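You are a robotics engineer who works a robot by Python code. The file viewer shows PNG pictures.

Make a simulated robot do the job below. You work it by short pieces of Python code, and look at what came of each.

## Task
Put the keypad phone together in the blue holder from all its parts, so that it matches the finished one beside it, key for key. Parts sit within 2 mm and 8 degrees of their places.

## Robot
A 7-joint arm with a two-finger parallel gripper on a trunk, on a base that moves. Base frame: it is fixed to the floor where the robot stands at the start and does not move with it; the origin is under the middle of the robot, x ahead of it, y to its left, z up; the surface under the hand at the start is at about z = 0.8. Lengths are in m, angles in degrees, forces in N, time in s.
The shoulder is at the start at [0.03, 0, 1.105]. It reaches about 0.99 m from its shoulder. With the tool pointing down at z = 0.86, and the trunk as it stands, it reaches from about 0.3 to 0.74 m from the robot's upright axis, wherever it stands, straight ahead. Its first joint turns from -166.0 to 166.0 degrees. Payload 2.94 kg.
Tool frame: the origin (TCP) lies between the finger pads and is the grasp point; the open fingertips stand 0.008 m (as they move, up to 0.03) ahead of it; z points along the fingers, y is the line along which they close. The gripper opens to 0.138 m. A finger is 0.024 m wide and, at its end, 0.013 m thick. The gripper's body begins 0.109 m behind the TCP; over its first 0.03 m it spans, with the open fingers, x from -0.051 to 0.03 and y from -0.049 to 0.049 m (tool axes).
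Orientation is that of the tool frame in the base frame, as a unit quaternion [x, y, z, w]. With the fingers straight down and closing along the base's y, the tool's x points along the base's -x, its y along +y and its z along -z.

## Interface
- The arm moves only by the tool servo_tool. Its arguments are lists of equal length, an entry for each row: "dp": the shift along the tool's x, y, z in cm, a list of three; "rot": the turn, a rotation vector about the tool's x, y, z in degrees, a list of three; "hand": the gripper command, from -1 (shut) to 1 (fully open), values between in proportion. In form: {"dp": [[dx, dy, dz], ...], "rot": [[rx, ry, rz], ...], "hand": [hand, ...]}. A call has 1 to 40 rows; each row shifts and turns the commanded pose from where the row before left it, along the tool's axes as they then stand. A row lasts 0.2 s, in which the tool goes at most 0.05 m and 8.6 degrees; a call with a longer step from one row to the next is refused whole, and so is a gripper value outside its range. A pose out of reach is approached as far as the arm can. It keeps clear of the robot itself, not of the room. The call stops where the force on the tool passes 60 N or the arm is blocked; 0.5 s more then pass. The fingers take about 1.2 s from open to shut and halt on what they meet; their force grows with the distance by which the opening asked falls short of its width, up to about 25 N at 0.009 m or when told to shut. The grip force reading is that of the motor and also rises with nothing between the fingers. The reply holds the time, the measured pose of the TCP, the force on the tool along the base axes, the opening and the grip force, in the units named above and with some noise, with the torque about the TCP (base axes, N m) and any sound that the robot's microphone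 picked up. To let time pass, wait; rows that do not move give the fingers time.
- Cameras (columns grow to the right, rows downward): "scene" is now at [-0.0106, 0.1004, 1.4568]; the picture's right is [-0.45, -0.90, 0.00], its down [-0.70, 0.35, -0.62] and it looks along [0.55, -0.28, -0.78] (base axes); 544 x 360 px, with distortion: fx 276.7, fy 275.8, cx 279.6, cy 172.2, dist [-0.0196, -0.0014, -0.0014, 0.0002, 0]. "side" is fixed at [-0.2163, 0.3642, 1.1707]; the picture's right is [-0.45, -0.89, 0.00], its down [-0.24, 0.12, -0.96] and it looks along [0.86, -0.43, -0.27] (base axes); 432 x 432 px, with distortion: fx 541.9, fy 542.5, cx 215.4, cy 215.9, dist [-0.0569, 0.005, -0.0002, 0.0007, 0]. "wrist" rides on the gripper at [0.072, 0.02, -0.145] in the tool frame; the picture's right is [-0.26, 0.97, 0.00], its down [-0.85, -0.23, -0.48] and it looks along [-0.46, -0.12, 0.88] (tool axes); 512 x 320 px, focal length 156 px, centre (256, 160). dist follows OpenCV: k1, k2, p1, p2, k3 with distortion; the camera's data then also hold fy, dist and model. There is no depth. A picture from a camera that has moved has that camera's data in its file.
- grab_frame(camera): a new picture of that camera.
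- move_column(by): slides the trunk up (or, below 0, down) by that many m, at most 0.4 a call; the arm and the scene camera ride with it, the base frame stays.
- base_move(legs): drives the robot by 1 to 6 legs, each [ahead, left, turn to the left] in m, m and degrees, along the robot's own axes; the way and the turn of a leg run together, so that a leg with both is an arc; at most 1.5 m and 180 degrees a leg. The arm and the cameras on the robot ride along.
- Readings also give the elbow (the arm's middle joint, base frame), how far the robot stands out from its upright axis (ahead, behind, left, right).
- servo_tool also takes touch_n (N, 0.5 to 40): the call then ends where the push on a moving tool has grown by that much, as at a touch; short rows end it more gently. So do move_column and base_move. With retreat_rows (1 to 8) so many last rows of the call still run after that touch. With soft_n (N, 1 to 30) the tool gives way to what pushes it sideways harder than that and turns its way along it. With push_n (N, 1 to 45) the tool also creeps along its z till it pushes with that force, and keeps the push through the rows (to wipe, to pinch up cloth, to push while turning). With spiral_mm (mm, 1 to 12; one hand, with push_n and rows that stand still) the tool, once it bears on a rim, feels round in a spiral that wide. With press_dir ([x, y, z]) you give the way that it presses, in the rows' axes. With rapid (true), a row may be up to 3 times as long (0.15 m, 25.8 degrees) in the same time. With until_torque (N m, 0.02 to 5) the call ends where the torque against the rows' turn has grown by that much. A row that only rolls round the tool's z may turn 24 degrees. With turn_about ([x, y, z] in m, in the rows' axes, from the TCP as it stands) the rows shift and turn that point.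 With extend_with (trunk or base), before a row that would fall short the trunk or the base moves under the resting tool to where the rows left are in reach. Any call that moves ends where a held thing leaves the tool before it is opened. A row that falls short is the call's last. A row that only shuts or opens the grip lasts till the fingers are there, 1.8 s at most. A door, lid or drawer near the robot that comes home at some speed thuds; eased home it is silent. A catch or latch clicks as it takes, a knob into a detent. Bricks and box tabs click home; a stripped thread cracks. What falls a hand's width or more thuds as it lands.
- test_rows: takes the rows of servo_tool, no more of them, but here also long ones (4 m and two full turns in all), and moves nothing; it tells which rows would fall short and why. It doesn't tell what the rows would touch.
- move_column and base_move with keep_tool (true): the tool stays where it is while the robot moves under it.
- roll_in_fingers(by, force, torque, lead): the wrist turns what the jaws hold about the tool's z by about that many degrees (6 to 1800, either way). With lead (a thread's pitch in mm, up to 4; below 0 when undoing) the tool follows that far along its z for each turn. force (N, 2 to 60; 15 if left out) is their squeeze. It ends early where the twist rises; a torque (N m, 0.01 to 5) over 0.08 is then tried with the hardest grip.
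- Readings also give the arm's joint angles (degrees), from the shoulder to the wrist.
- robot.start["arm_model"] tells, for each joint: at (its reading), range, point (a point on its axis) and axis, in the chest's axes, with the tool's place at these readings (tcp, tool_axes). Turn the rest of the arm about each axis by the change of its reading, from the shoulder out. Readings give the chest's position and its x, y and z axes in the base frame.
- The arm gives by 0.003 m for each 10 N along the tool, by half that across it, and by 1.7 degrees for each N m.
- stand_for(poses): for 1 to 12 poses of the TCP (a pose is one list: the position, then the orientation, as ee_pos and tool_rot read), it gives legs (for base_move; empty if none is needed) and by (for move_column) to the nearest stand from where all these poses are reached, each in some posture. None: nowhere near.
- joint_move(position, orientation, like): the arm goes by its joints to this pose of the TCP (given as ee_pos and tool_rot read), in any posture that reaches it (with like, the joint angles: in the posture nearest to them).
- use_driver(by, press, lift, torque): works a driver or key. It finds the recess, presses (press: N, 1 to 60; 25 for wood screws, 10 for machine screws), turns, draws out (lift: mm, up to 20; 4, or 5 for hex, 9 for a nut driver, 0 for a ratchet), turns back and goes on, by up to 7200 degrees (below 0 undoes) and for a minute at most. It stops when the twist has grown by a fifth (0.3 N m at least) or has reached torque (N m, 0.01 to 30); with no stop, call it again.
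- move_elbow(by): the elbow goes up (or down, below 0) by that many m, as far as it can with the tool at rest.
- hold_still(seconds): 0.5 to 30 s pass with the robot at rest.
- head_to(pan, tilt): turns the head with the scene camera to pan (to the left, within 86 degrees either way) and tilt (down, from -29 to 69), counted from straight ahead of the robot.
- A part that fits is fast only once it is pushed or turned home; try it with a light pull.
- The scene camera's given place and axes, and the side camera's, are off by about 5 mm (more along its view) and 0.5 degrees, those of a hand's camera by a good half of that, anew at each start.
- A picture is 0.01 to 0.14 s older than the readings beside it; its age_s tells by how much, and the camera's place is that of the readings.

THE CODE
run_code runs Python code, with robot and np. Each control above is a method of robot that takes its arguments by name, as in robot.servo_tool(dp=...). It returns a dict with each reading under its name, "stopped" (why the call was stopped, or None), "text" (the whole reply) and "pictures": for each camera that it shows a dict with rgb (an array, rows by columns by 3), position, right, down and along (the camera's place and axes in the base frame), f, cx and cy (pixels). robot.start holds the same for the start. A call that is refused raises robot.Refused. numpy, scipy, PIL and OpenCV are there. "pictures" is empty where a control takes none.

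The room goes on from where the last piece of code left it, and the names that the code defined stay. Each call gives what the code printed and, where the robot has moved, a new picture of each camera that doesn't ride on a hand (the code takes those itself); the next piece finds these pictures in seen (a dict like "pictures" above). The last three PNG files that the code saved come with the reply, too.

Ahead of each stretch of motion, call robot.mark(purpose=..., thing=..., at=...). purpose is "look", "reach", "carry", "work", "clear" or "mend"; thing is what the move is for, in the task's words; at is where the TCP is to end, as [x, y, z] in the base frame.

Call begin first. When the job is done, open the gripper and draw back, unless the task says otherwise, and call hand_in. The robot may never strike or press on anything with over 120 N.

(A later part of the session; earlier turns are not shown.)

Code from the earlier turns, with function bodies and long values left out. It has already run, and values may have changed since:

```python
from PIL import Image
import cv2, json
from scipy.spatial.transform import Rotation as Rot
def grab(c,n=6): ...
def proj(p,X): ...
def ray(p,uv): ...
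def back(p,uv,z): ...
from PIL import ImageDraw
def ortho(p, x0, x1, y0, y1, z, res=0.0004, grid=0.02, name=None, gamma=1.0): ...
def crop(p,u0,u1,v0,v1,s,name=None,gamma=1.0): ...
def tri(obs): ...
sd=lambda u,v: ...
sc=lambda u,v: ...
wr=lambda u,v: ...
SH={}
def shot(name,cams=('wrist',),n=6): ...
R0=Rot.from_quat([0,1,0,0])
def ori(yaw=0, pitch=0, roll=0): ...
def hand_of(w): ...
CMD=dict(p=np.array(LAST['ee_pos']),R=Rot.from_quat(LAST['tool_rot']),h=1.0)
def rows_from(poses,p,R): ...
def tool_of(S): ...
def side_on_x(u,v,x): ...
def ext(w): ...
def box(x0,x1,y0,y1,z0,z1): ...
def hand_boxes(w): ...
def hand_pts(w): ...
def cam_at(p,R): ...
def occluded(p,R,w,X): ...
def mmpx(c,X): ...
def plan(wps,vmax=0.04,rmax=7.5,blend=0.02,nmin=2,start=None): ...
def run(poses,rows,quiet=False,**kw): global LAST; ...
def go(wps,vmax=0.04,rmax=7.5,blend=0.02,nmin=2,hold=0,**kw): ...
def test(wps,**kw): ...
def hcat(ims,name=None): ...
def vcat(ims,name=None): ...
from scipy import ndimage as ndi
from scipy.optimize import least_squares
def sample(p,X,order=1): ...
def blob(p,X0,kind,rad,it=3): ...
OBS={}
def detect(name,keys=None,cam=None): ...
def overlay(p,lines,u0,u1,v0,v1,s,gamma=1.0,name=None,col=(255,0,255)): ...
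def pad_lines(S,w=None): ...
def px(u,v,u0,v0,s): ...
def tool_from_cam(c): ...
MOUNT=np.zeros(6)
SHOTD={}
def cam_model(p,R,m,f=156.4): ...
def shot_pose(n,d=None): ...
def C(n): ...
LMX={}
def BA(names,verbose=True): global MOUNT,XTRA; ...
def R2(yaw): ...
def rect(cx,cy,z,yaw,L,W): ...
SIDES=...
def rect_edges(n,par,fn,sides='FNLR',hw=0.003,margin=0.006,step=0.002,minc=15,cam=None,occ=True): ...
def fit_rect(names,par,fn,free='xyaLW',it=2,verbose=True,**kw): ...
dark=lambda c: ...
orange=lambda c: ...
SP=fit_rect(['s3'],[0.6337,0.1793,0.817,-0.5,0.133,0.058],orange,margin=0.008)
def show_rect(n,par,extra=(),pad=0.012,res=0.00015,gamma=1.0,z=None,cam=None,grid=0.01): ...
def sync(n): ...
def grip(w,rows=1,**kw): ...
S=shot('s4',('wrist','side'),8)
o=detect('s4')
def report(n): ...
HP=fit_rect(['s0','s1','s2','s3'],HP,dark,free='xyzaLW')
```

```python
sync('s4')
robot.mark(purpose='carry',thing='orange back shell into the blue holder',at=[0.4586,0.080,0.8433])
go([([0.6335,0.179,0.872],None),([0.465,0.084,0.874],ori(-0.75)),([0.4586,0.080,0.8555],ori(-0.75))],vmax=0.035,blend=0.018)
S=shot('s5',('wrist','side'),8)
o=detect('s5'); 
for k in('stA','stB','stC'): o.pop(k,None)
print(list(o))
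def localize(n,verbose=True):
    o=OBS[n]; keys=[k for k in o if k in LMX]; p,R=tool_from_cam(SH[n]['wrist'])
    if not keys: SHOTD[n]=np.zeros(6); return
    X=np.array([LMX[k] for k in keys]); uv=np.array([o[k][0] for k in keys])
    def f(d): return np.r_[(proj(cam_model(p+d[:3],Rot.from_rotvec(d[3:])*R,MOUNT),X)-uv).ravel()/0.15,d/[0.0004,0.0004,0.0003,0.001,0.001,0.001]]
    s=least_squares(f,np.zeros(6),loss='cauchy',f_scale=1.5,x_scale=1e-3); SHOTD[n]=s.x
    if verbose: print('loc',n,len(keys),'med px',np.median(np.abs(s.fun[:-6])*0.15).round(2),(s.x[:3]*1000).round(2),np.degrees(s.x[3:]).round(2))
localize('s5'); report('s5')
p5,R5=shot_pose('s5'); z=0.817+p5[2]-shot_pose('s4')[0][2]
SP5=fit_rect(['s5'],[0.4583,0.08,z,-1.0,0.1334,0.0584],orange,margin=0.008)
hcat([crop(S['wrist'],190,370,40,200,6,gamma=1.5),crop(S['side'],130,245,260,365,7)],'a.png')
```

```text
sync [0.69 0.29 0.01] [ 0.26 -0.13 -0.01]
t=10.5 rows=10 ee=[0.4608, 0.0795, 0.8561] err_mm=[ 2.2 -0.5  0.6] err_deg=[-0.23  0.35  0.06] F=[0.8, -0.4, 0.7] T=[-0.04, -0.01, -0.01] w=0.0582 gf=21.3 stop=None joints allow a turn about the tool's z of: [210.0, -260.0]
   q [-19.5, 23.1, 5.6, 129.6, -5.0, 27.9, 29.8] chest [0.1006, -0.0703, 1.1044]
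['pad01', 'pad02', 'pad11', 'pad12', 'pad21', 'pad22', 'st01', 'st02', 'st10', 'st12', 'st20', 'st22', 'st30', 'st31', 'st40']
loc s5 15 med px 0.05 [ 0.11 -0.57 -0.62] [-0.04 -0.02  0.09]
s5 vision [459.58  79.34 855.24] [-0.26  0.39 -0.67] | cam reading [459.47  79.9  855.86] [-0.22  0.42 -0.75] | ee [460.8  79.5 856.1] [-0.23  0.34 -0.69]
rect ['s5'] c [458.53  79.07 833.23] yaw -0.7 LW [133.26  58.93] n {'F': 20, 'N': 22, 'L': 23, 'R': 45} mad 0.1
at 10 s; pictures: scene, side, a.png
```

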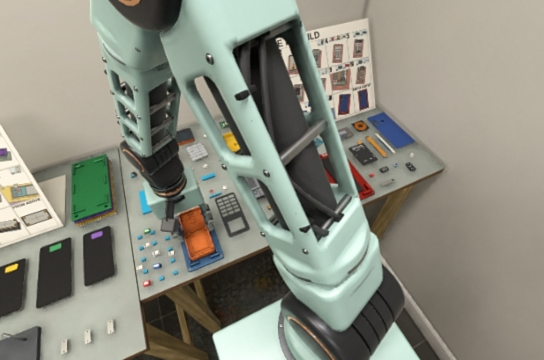

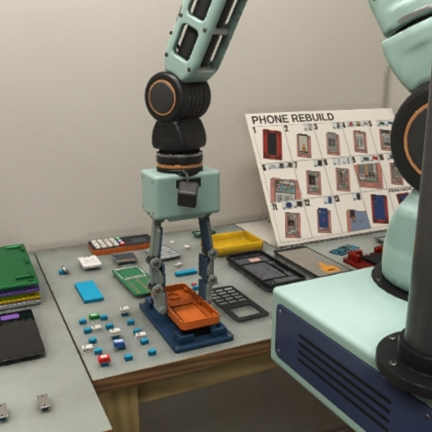

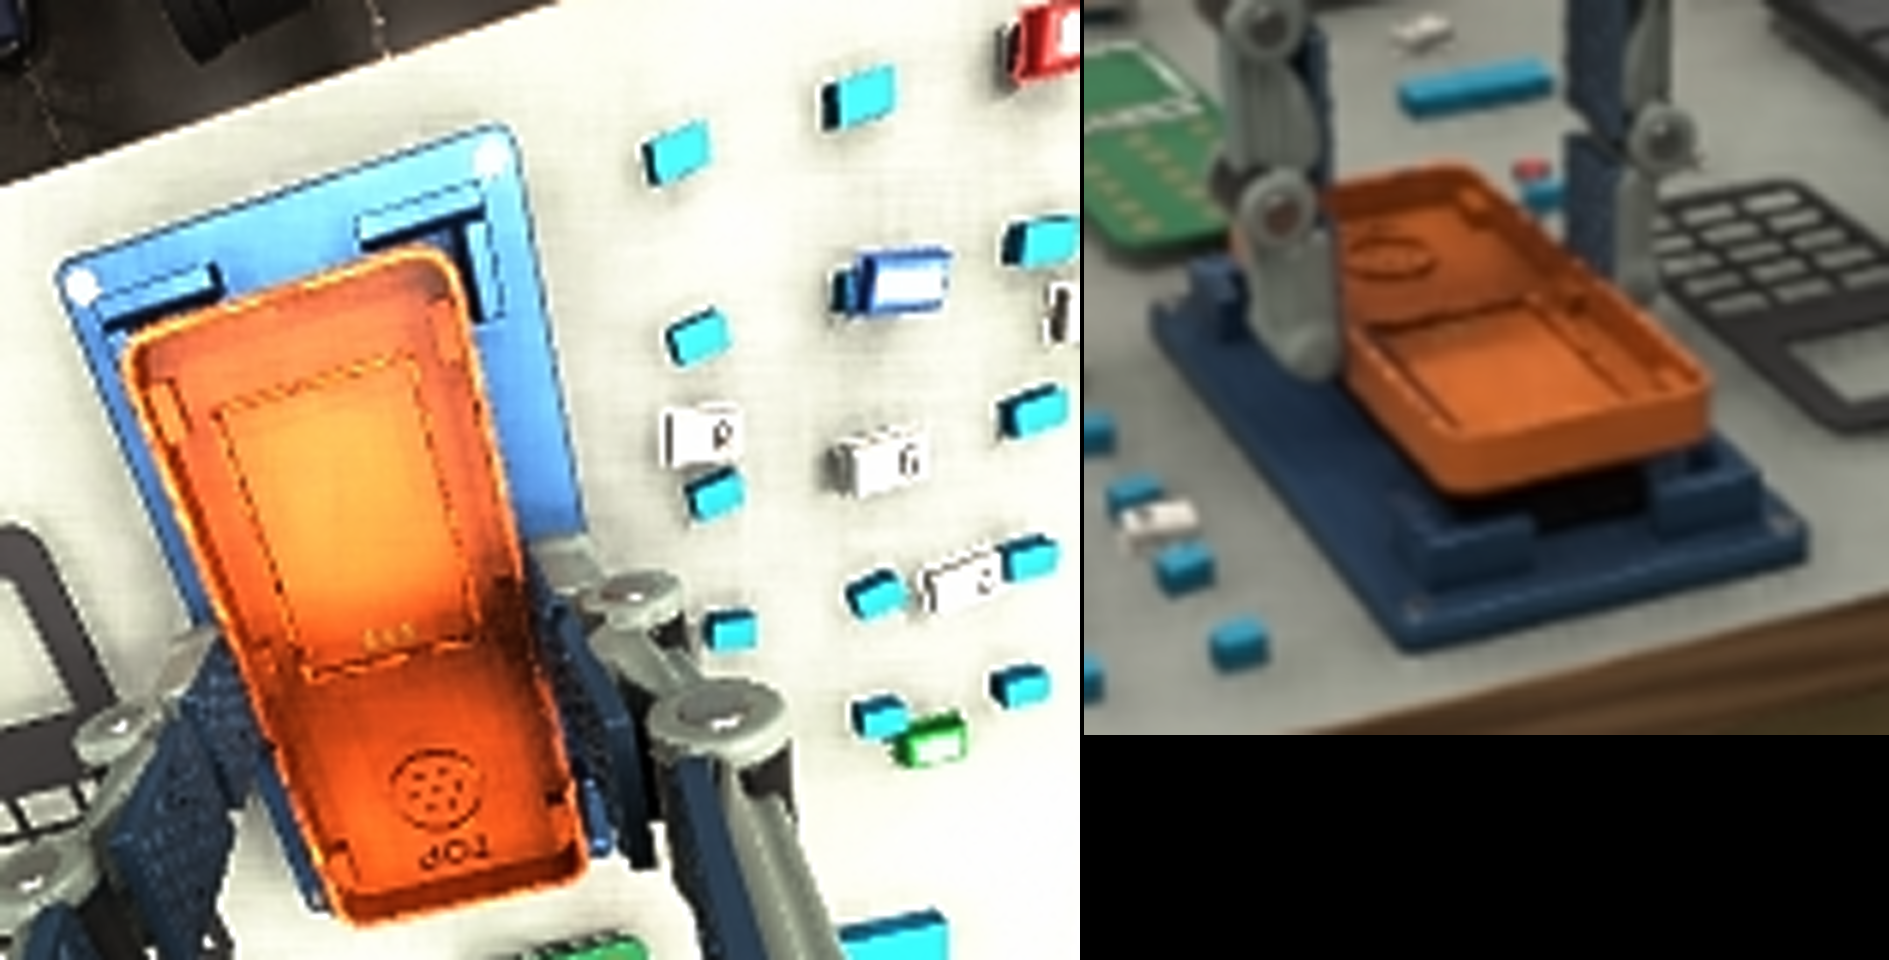

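```python
def yaw_of(R): return float(np.degrees(np.arctan2(*(-R.apply([1,0,0]))[[1,0]])))
sync('s5')
off=R5.inv().apply(SP5[:3]-p5); Rn=ori(yaw_of(R5)+HP[3]-SP5[3])
pt=np.array([HP[0],HP[1],0.8215])-Rn.apply(off); print(pt,yaw_of(Rn))
go([(pt+[0,0,0.009],Rn),(pt+[0,0,-0.003],Rn)],vmax=0.003,blend=0.002,touch_n=4)
S=shot('s6',('wrist','side'),8)
def det(n,drop=()):
    o=detect(n,keys=[k for k in LMX if k not in drop]); localize(n); report(n)
det('s6')
SP6=fit_rect(['s6'],[0.4583,0.08,0.817+shot_pose('s6')[0][2]-shot_pose('s4')[0][2],-1.0,0.1334,0.0584],orange,margin=0.008)
hcat([crop(S['wrist'],190,370,40,200,6,gamma=1.5),crop(S['side'],130,245,260,365,7)],'a.png')
```

```text
sync [ 0.98 -0.66 -0.26] [-0.25  0.39  0.08]
[0.45928461 0.08008732 0.84352244] -0.9798347077393585
t=12.0 rows=7 ee=[0.4608, 0.0798, 0.8486] err_mm=[ 1.5 -0.3  8.1] err_deg=[-0.12 -0.34  0.29] F=[0.1, -0.1, -0.1] T=[0.03, -0.02, 0.0] w=0.0582 gf=21.0 stop=stopped in row 5: the force on the tool changed by as much as was asked; the commanded pose now lies on the row's line, as far along as the tool got joints allow a turn about the tool's z of: [210.0, -260.0] stopped in row 5: the force on the tool changed by as much as was asked; the commanded pose now lies on the row's line, as far along as the tool got
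   q [-20.0, 23.9, 5.2, 130.1, -5.4, 25.8, 30.4] chest [0.1003, -0.0704, 1.1043]
loc s6 13 med px 0.06 [ 0.76 -0.46  0.1 ] [-0.02 -0.05  0.06]
s6 vision [459.77  80.23 847.99] [-0.05 -0.36 -0.68] | cam reading [459.01  80.69 847.9 ] [-0.03 -0.31 -0.74] | ee [460.8  79.8 848.6] [-0.11 -0.34 -0.69]
rect ['s6'] c [459.41  80.   825.98] yaw -0.91 LW [133.99  58.78] n {'F': 20, 'N': 22, 'L': 23, 'R': 44} mad 0.1
at 12 s; pictures: scene, side, a.png
```

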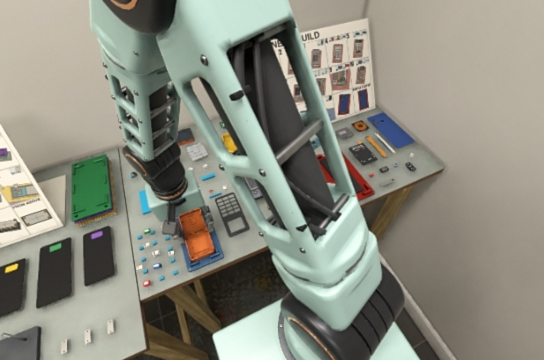

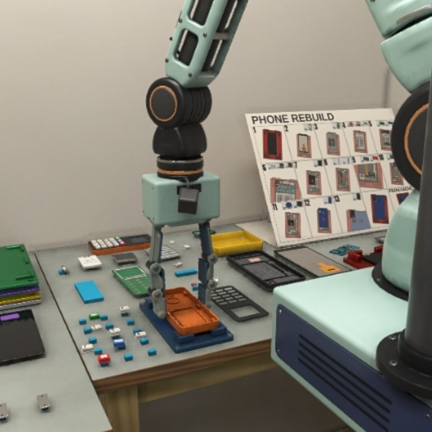

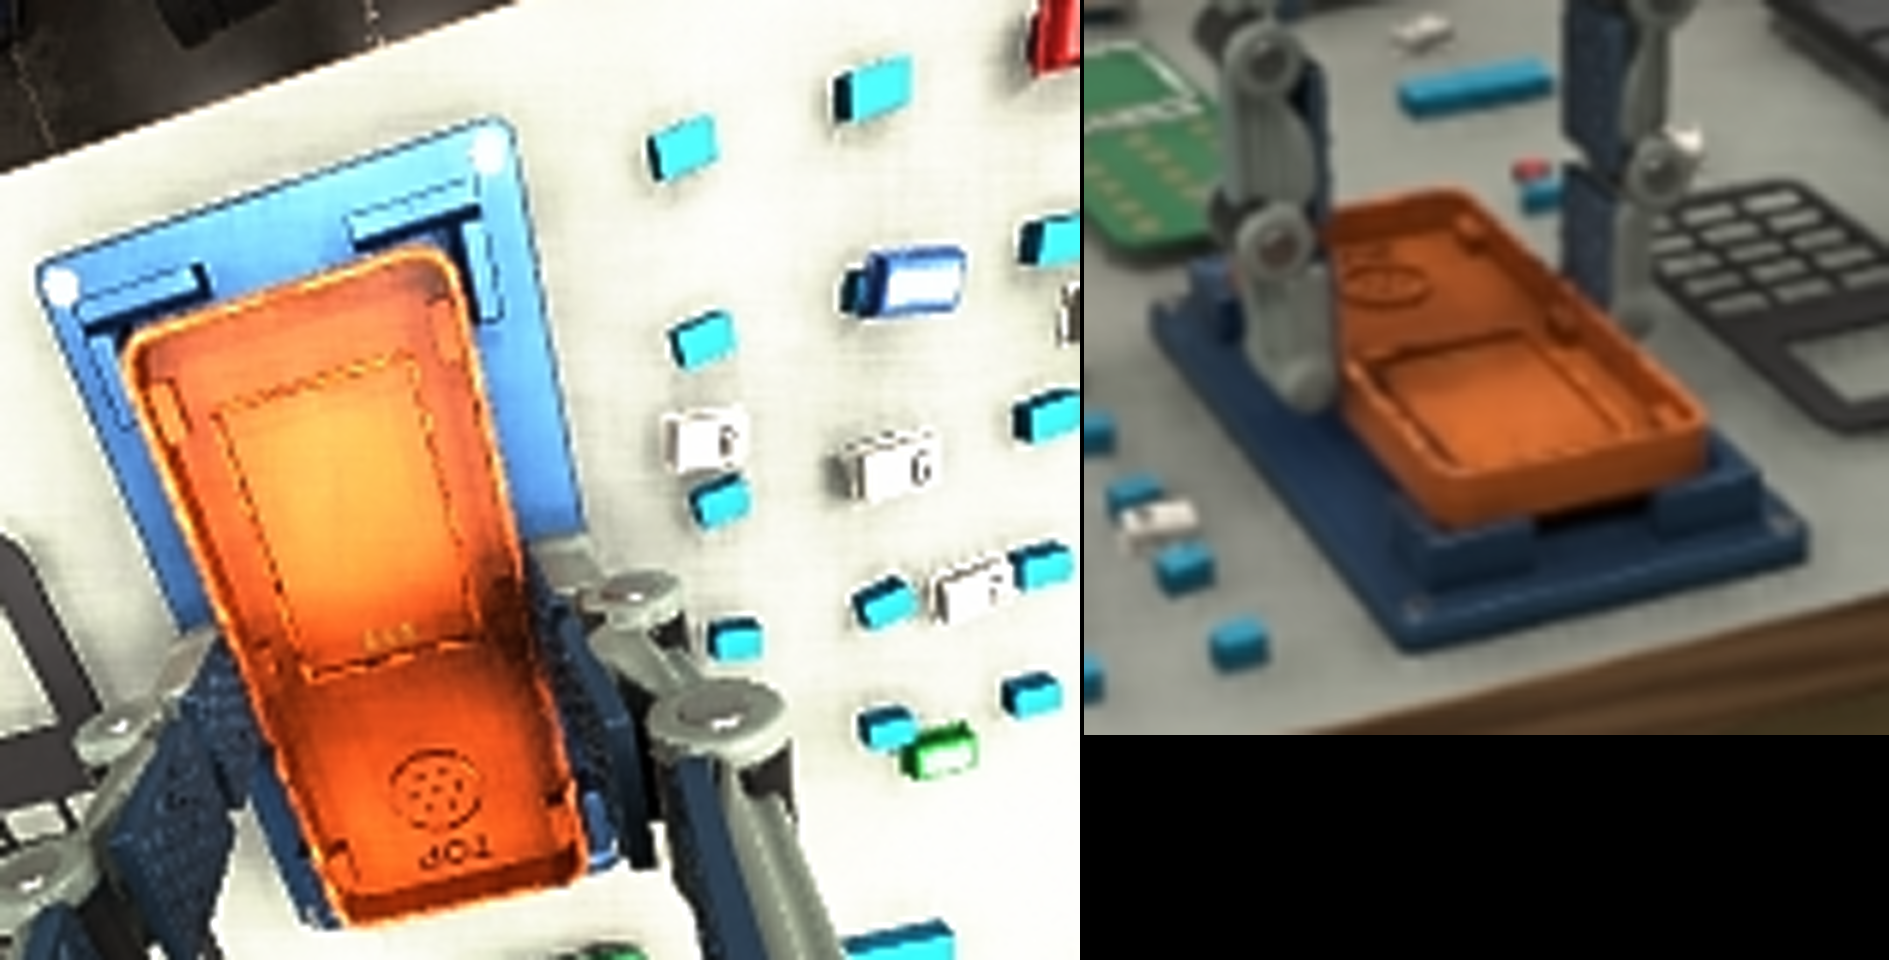

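```python
p6,R6=shot_pose('s6'); CMD.update(p=p6)
pt=p6+[HP[0]-SP6[0],HP[1]-SP6[1],0]
go([(pt,None),([pt[0],pt[1],0.841],None)],vmax=0.002,blend=0.0005,touch_n=5)
S=shot('s7',('wrist','side'),8); det('s7')
SP7=fit_rect(['s7'],[0.4583,0.08,0.817+shot_pose('s7')[0][2]-shot_pose('s4')[0][2],-1.0,0.1334,0.0584],orange,margin=0.008)
hcat([crop(S['wrist'],190,370,40,200,6,gamma=1.5),crop(S['side'],130,245,260,365,7)],'a.png')
```

```text
t=13.5 rows=7 ee=[0.4595, 0.0816, 0.8485] err_mm=[0.7 1.4 7.5] err_deg=[-0.12 -0.46  0.18] F=[2.4, -1.9, 0.2] T=[-0.04, -0.1, -0.04] w=0.0582 gf=21.2 stop=stopped in row 5: the force on the tool changed by as much as was asked; the commanded pose now lies on the row's line, as far along as the tool got joints allow a turn about the tool's z of: [210.0, -260.0] stopped in row 5: the force on the tool changed by as much as was asked; the commanded pose now lies on the row's line, as far along as the tool got
   q [-20.3, 23.8, 5.1, 130.3, -5.5, 25.6, 30.7] chest [0.1006, -0.0705, 1.1043]
loc s7 12 med px 0.08 [ 0.17  0.34 -1.72] [ 0.   -0.01  0.1 ]
s7 vision [458.84  80.55 848.21] [-0.12 -0.47 -0.75] | cam reading [458.67  80.21 849.93] [-0.13 -0.46 -0.84] | ee [459.5  81.6 848.5] [-0.11 -0.46 -0.8 ]
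rect ['s7'] c [458.48  80.28 826.2 ] yaw -1.03 LW [134.2   58.79] n {'F': 20, 'N': 22, 'L': 24, 'R': 45} mad 0.12
at 13 s; pictures: scene, side, a.png
```

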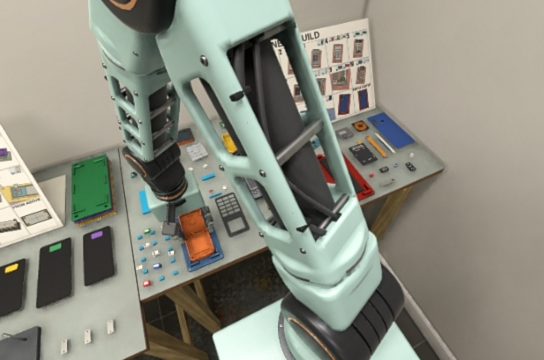

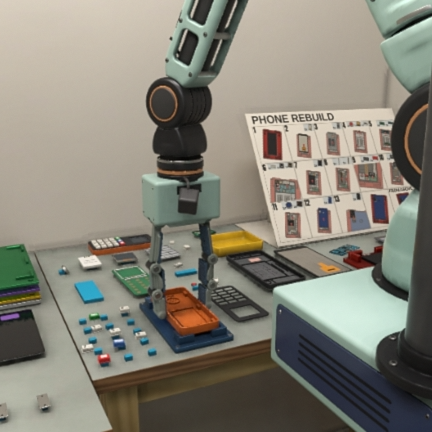

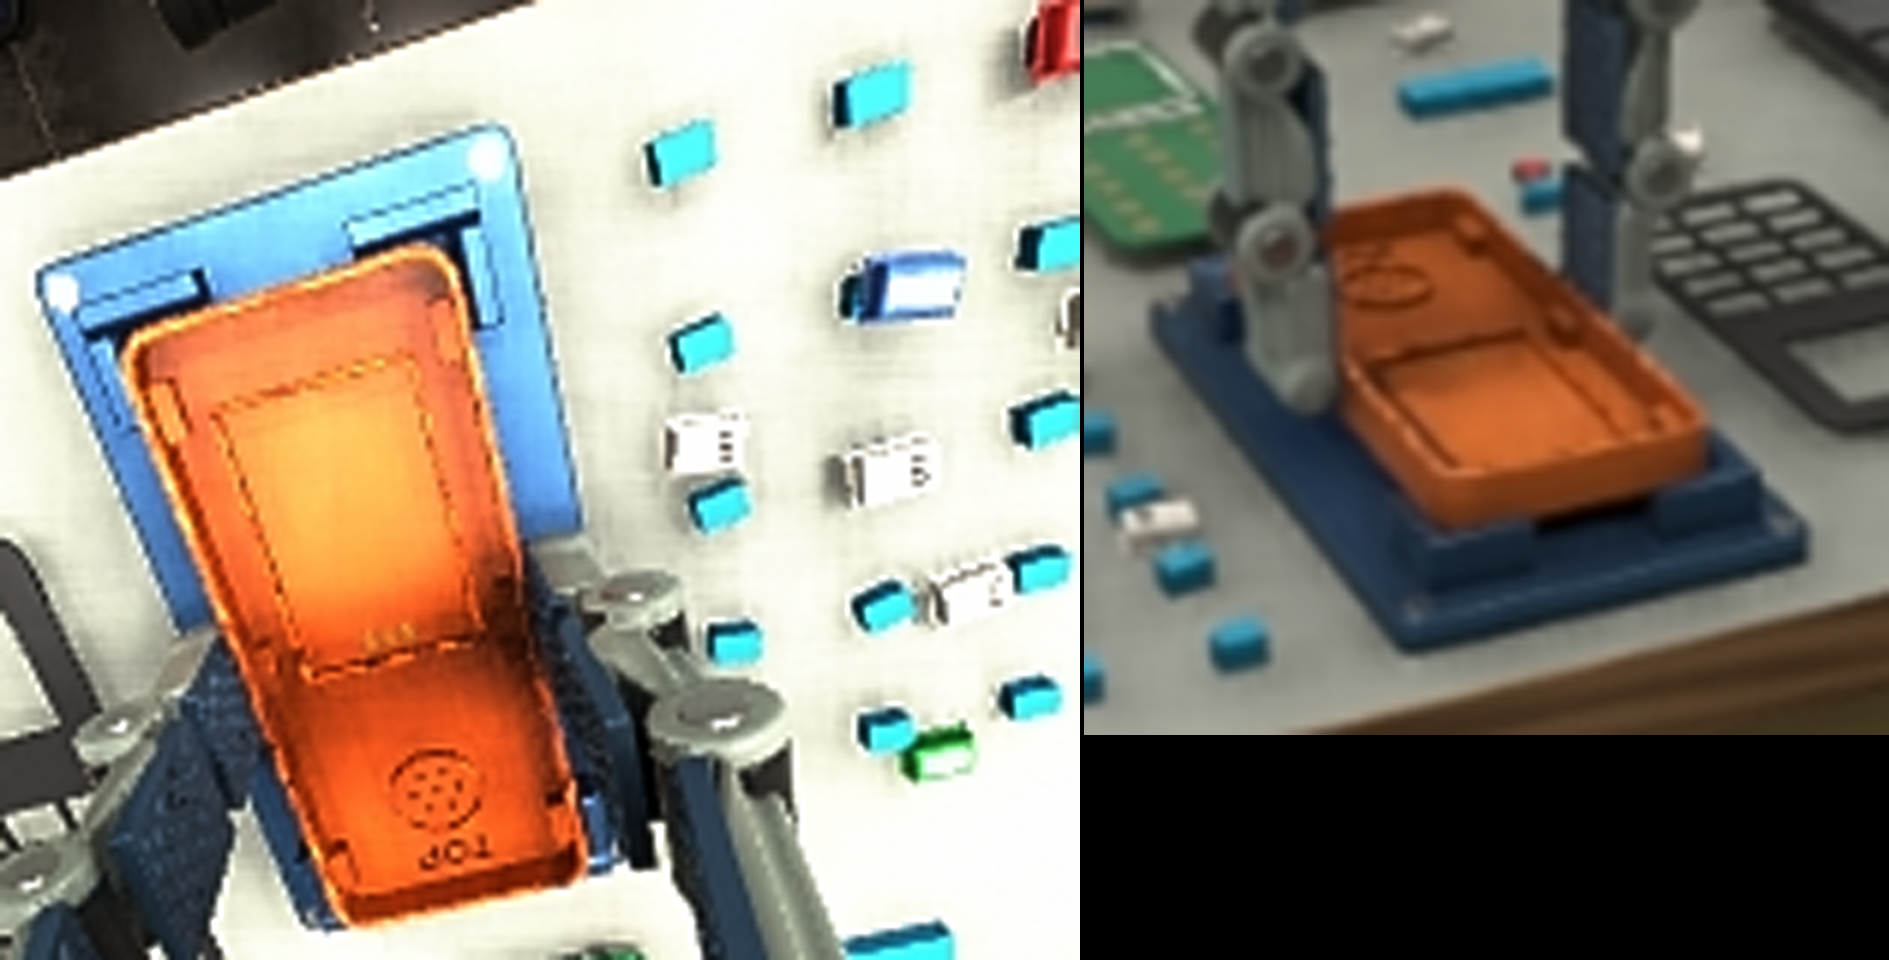

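```python
# side camera: fit pose on stands (centroid of cyan body, mid height) and board pads
sidep=SH['s1']['side']
def blob_img(p,uv0,fn,rad):
    uv=np.array(uv0,float); H_,W_=p['rgb'].shape[:2]; vv,uu=np.mgrid[:H_,:W_]; F=fn(p['rgb'])
    for i in range(5):
        w=F*(((uu-uv[0])**2+(vv-uv[1])**2)<rad**2); uv=np.array([(w*uu).sum(),(w*vv).sum()])/w.sum()
    return uv
cy=lambda c:np.clip((c[...,2]-c[...,0])/(c.sum(-1)+1)*4-0.1,0,1)
X=[];U=[]
for k in['st01','st02','st10','st20','st30','st32','st40','st41','st12']:
    x=LMX[k]-[0,0,0.0025]; u0=proj(sidep,x); u=blob_img(sidep,u0+[0,2],cy,5.5); X.append(x);U.append(u); print(k,u0.round(1),(u-u0).round(1))
off=np.median(np.array(U)-proj(sidep,np.array(X)),0)
gold=lambda c:np.clip(c[...,0]-75,0,None)*(c[...,2]<c[...,1]-15)
for k in LMX:
    if k.startswith('pad') and k[3] in'0123':
        u0=proj(sidep,LMX[k]); u=blob_img(sidep,u0+off,gold,2.0); X.append(LMX[k]);U.append(u); print(k,(u-u0).round(1),end=' ')
X=np.array(X);U=np.array(U)
def side_model(d):
    Rr=Rot.from_rotvec(d[3:]); c=dict(sidep); c['position']=sidep['position']+d[:3]
    for k in('right','down','along'): c[k]=Rr.apply(sidep[k])
    return c
s=least_squares(lambda d:np.r_[(proj(side_model(d),X)-U).ravel()/0.3,d[:3]/0.005,d[3:]/0.008],np.zeros(6),loss='cauchy',x_scale=1e-3); SIDED=s.x; print('\n',s.x[:3]*1000,np.degrees(s.x[3:]),np.median(np.abs(s.fun[:-6]))*0.3)
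def CS(n): c=side_model(SIDED); c['rgb']=SH[n]['side']['rgb']; return c
hp=lambda z,L,W:rect(HP[0],HP[1],z,HP[3],L,W)
a=overlay(CS('s1'),[hp(HP[2],0.12,0.0405),hp(0.818,0.145,0.070),hp(0.8085,0.160,0.088),hp(0.8015,0.160,0.088)],135,240,283,360,12,gamma=0.6)
b=overlay(CS('s7'),[rect(*SP7),rect(SP7[0],SP7[1],SP7[2]-0.012,*SP7[3:])],135,240,283,360,12,gamma=0.6)
a.save('a.png'); b.save('b.png')
```

```text
st01 [129.7 355.4] [-1.7  1.4]
st02 [153.  350.1] [-1.4  1.5]
st10 [ 99.6 349.3] [-2.   1.1]
st20 [ 93.9 338.8] [-1.7  1.1]
st30 [ 88.6 328.8] [-1.4  1.2]
st32 [131.6 320.2] [-1.3  1.3]
st40 [ 83.6 319.6] [-1.3  1.4]
st41 [104.7 315.5] [-1.6  1.5]
st12 [145.3 339.4] [-1.4  1.3]
pad00 [-1.3  1.5] pad01 [-1.1  1.5] pad02 [-0.8  1.5] pad10 [-1.   1.8] pad11 [-1.3  1.3] pad12 [-0.9  1.6] pad20 [-1.2  1.3] pad21 [-1.   1.6] pad22 [-1.   1.6] pad30 [-0.7  1.7] pad31 [-0.9  1.4] pad32 [-1.   1.9] 
 [-0.37558889 -1.94722502 -2.70852317] [-0.26310673 -0.22973254  0.08603359] 0.101877779763484
at 13 s; pictures: a.png, b.png
```

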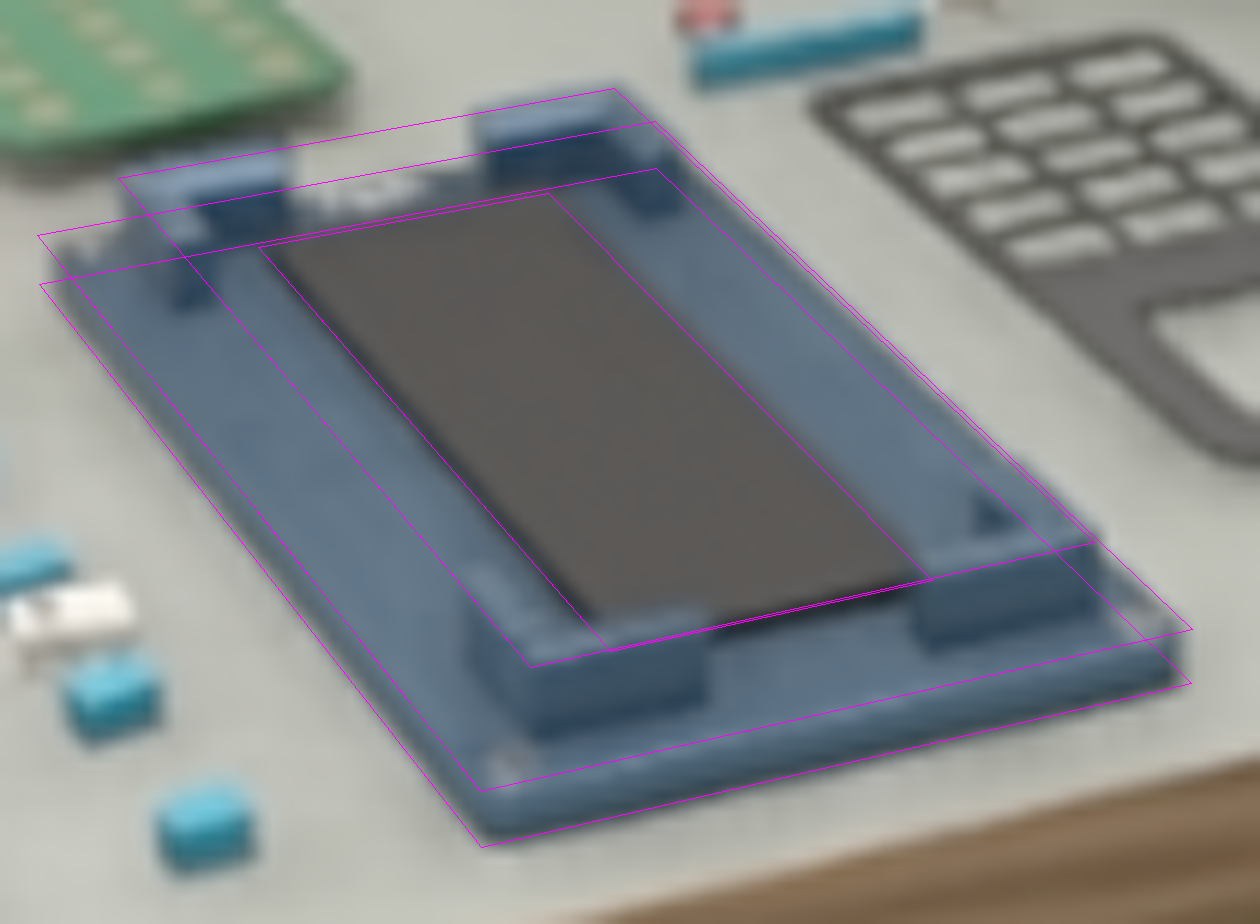

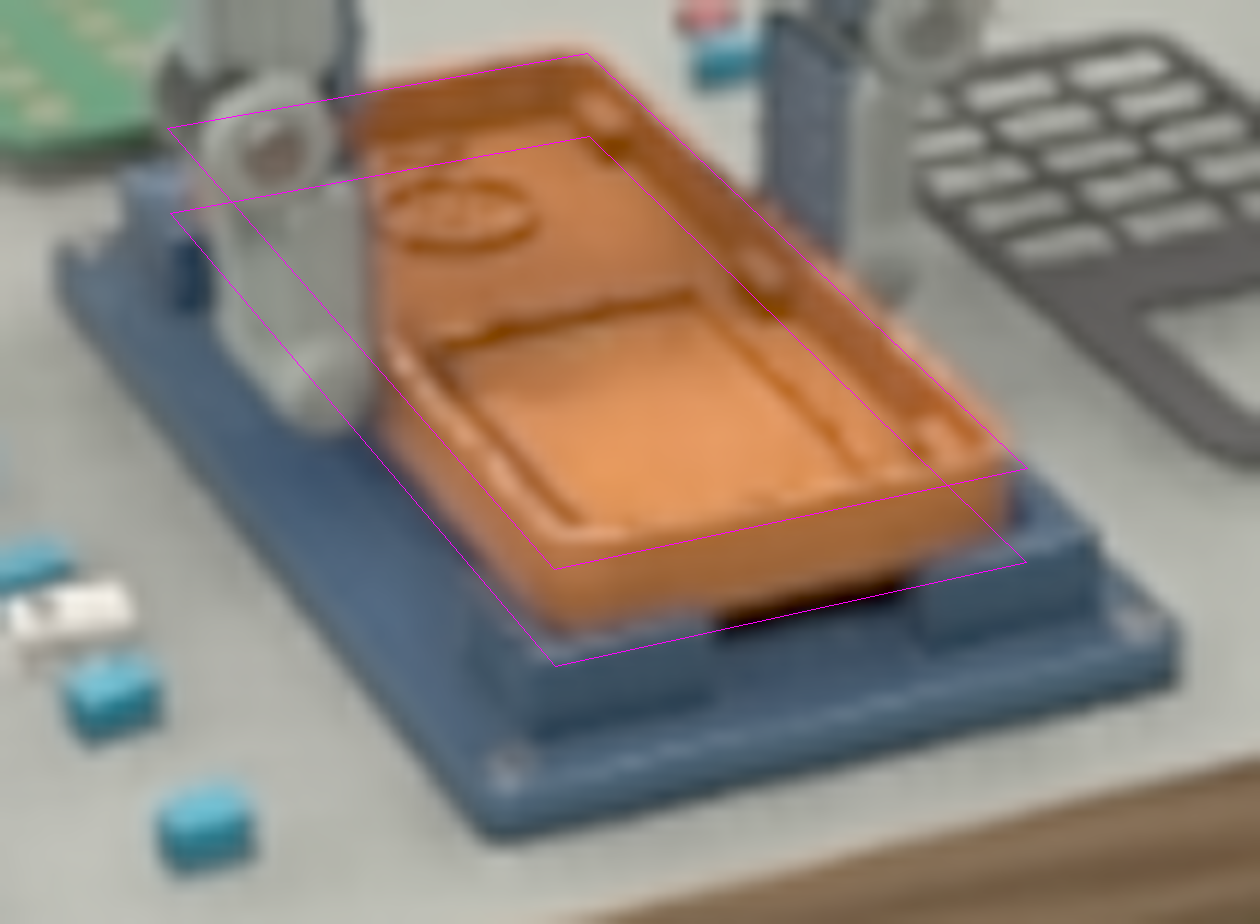

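```python
def lortho(c,cx,cy,z,yaw,x0,x1,y0,y1,res=0.0001,grid=0.005,gamma=1.0,lines=(),order=3):
    """top view in a local frame (origin cx,cy, turned by yaw); labels in mm"""
    xs=np.arange(x1,x0,-res); ys=np.arange(y1,y0,-res); gx,gy=np.meshgrid(xs,ys,indexing='ij')
    X=np.array([cx,cy,z])+np.stack([gx,gy,0*gx],-1)@R2(yaw).T; uv=proj(c,X).astype(np.float32)
    im=cv2.remap(c['rgb'].astype(np.float32),uv[...,0],uv[...,1],cv2.INTER_CUBIC if order==3 else cv2.INTER_LINEAR if order==1 else cv2.INTER_NEAREST)
    I=Image.fromarray((255*(np.clip(im,0,255)/255)**gamma).astype(np.uint8)); d=ImageDraw.Draw(I)
    if grid:
        GX=np.arange(np.ceil(x0/grid-1e-6)*grid,x1,grid); GY=np.arange(np.ceil(y0/grid-1e-6)*grid,y1,grid)
        for x in GX:
            d.text((0,(x1-x)/res-5),f'{x*1000:.0f}',fill=(255,0,0))
            for y in GY: u=(y1-y)/res; v=(x1-x)/res; d.line([u-2,v,u+2,v],fill=(255,0,255)); d.line([u,v-2,u,v+2],fill=(255,0,255))
        for y in GY: d.text(((y1-y)/res-6,0),f'{y*1000:.0f}',fill=(255,0,0))
    for Ln in lines:
        Q=(back(c,proj(c,np.array(Ln)),z)-[cx,cy,z])@R2(yaw); d.line([((y1-q[1])/res,(x1-q[0])/res) for q in Q],fill=(0,255,0),width=1)
    return I
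L_=[hp(0.818,0.134,0.059),hp(0.818,0.145,0.070)]
vcat([lortho(C(n),HP[0],HP[1],0.818,HP[3],-0.078,-0.046,-0.042,0.042,0.00007,gamma=0.8,lines=L_) for n in('s2','s5','s7')],'a.png')
vcat([lortho(C(n),HP[0],HP[1],0.818,HP[3],0.046,0.078,-0.042,0.042,0.00007,gamma=0.8,lines=L_) for n in('s2','s3','s4')],'b.png')
```

```text
at 13 s; pictures: a.png, b.png
```

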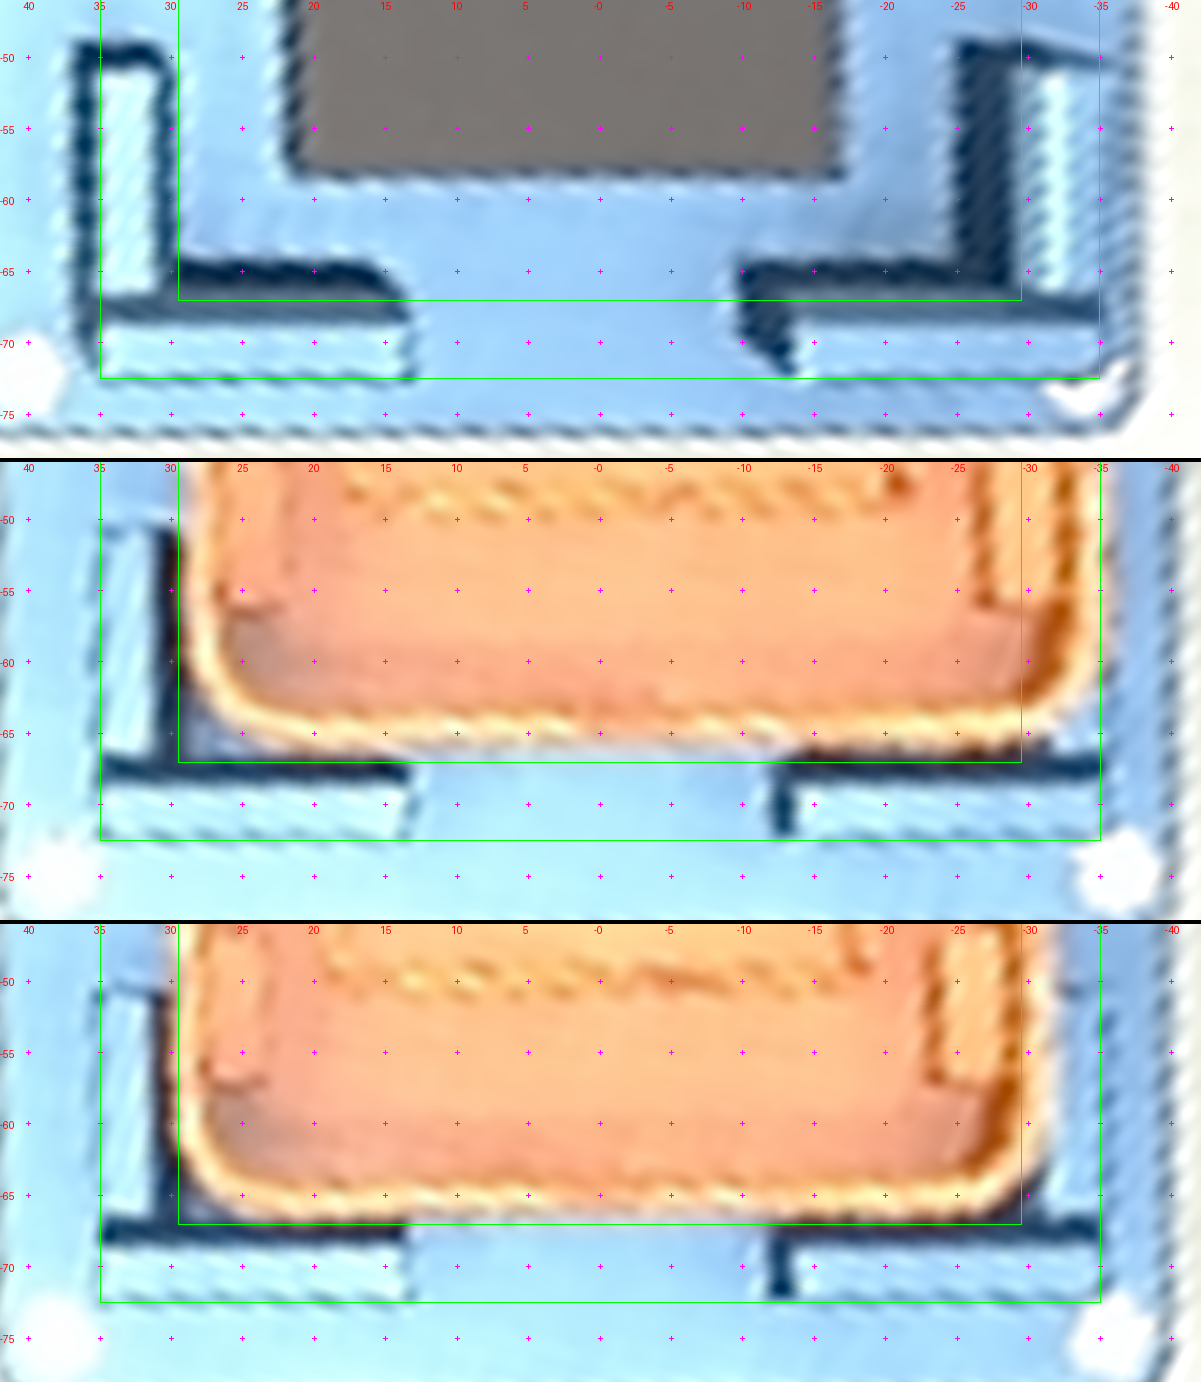

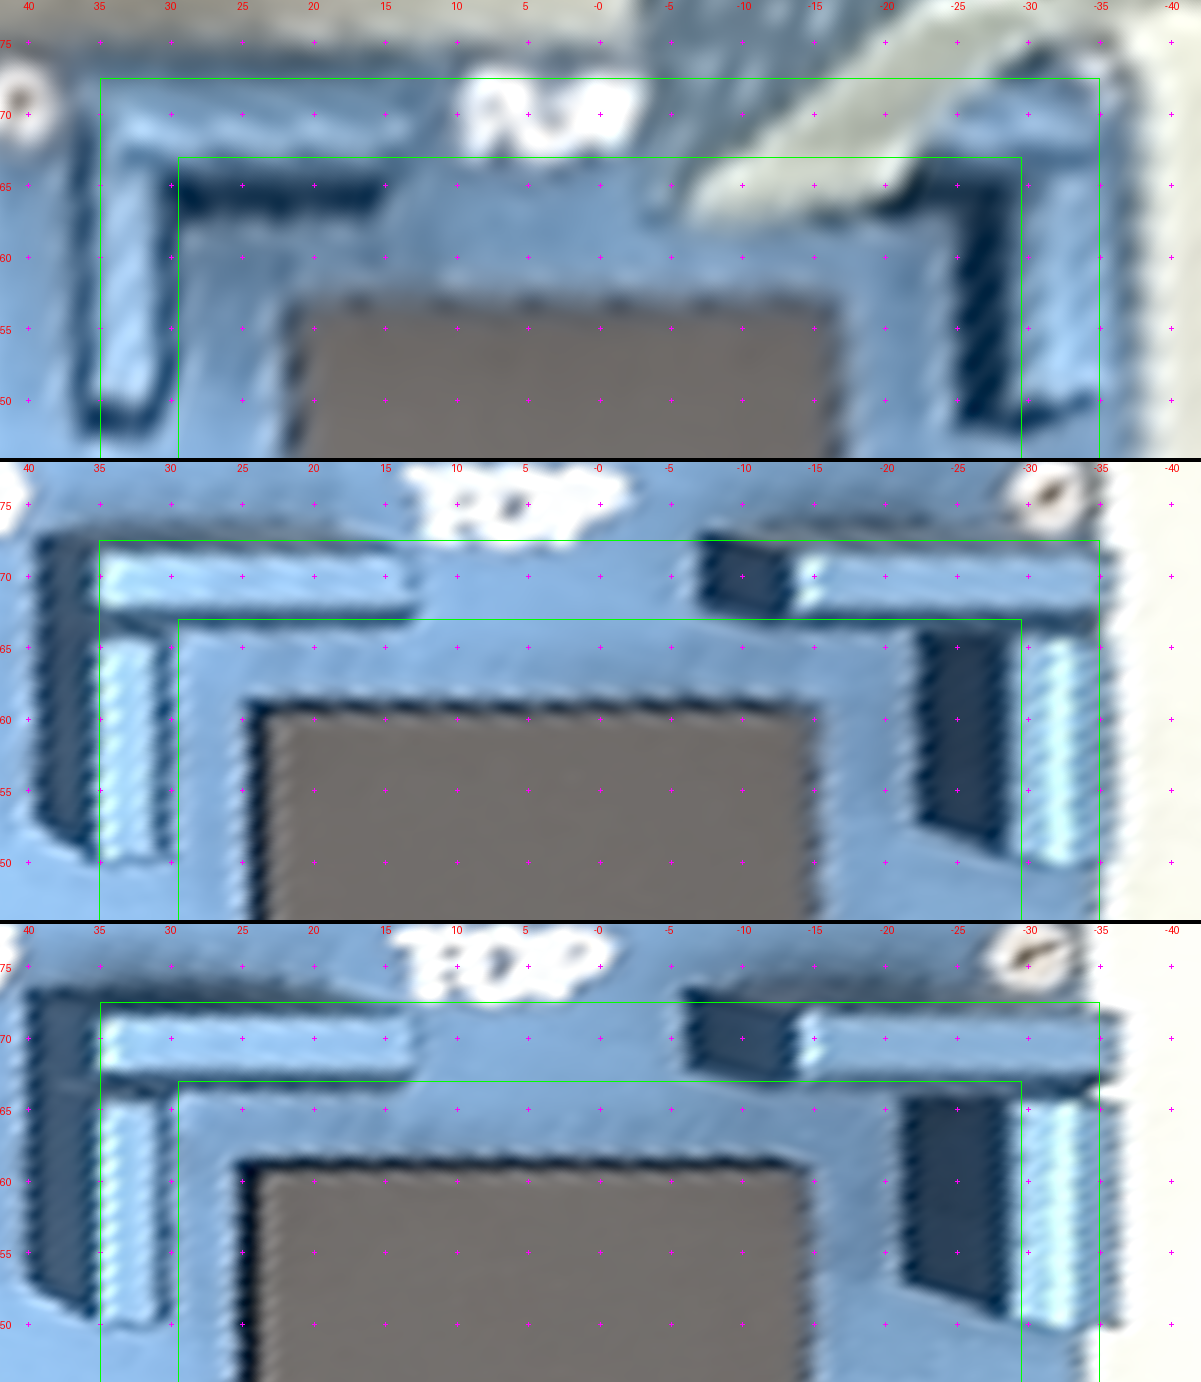

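```python
p7,R7=shot_pose('s7'); CMD.update(p=p7)
pt=p7+[0.0007,-0.0007,0]
go([(pt,None),([pt[0],pt[1],0.8385],None)],vmax=0.002,blend=0.0005,touch_n=12)
S=shot('s8',('wrist','side'),8); det('s8')
SP8=fit_rect(['s8'],[0.4583,0.08,0.8188+shot_pose('s8')[0][2]-shot_pose('s4')[0][2],-1.0,0.1324,0.0584],orange,margin=0.008)
hcat([crop(S['wrist'],190,370,40,200,6,gamma=1.5),crop(S['side'],130,245,260,365,7)],'a.png')
```

```text
t=15.7 rows=8 ee=[0.4601, 0.0808, 0.8434] err_mm=[0.6 0.9 4.9] err_deg=[-0.34 -0.11  0.29] F=[0.4, 0.5, 0.6] T=[-0.03, -0.02, 0.0] w=0.0582 gf=21.0 stop=stopped in row 8: the force on the tool changed by as much as was asked; the commanded pose now lies on the row's line, as far along as the tool got joints allow a turn about the tool's z of: [210.0, -260.0] stopped in row 8: the force on the tool changed by as much as was asked; the commanded pose now lies on the row's line, as far along as the tool got
   q [-20.4, 24.7, 4.9, 130.1, -5.6, 25.3, 30.8] chest [0.1004, -0.0703, 1.1043]
loc s8 11 med px 0.05 [ 0.29 -0.54 -2.05] [-0.04 -0.02  0.07]
s8 vision [458.92  80.08 843.07] [-0.16 -0.25 -0.86] | cam reading [458.63  80.62 845.13] [-0.12 -0.22 -0.93] | ee [460.1  80.8 843.4] [-0.34 -0.11 -0.69]
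rect ['s8'] c [457.9   80.02 822.86] yaw -1.13 LW [132.98  58.2 ] n {'F': 21, 'N': 22, 'L': 24, 'R': 45} mad 0.15
at 16 s; pictures: scene, side, a.png
```

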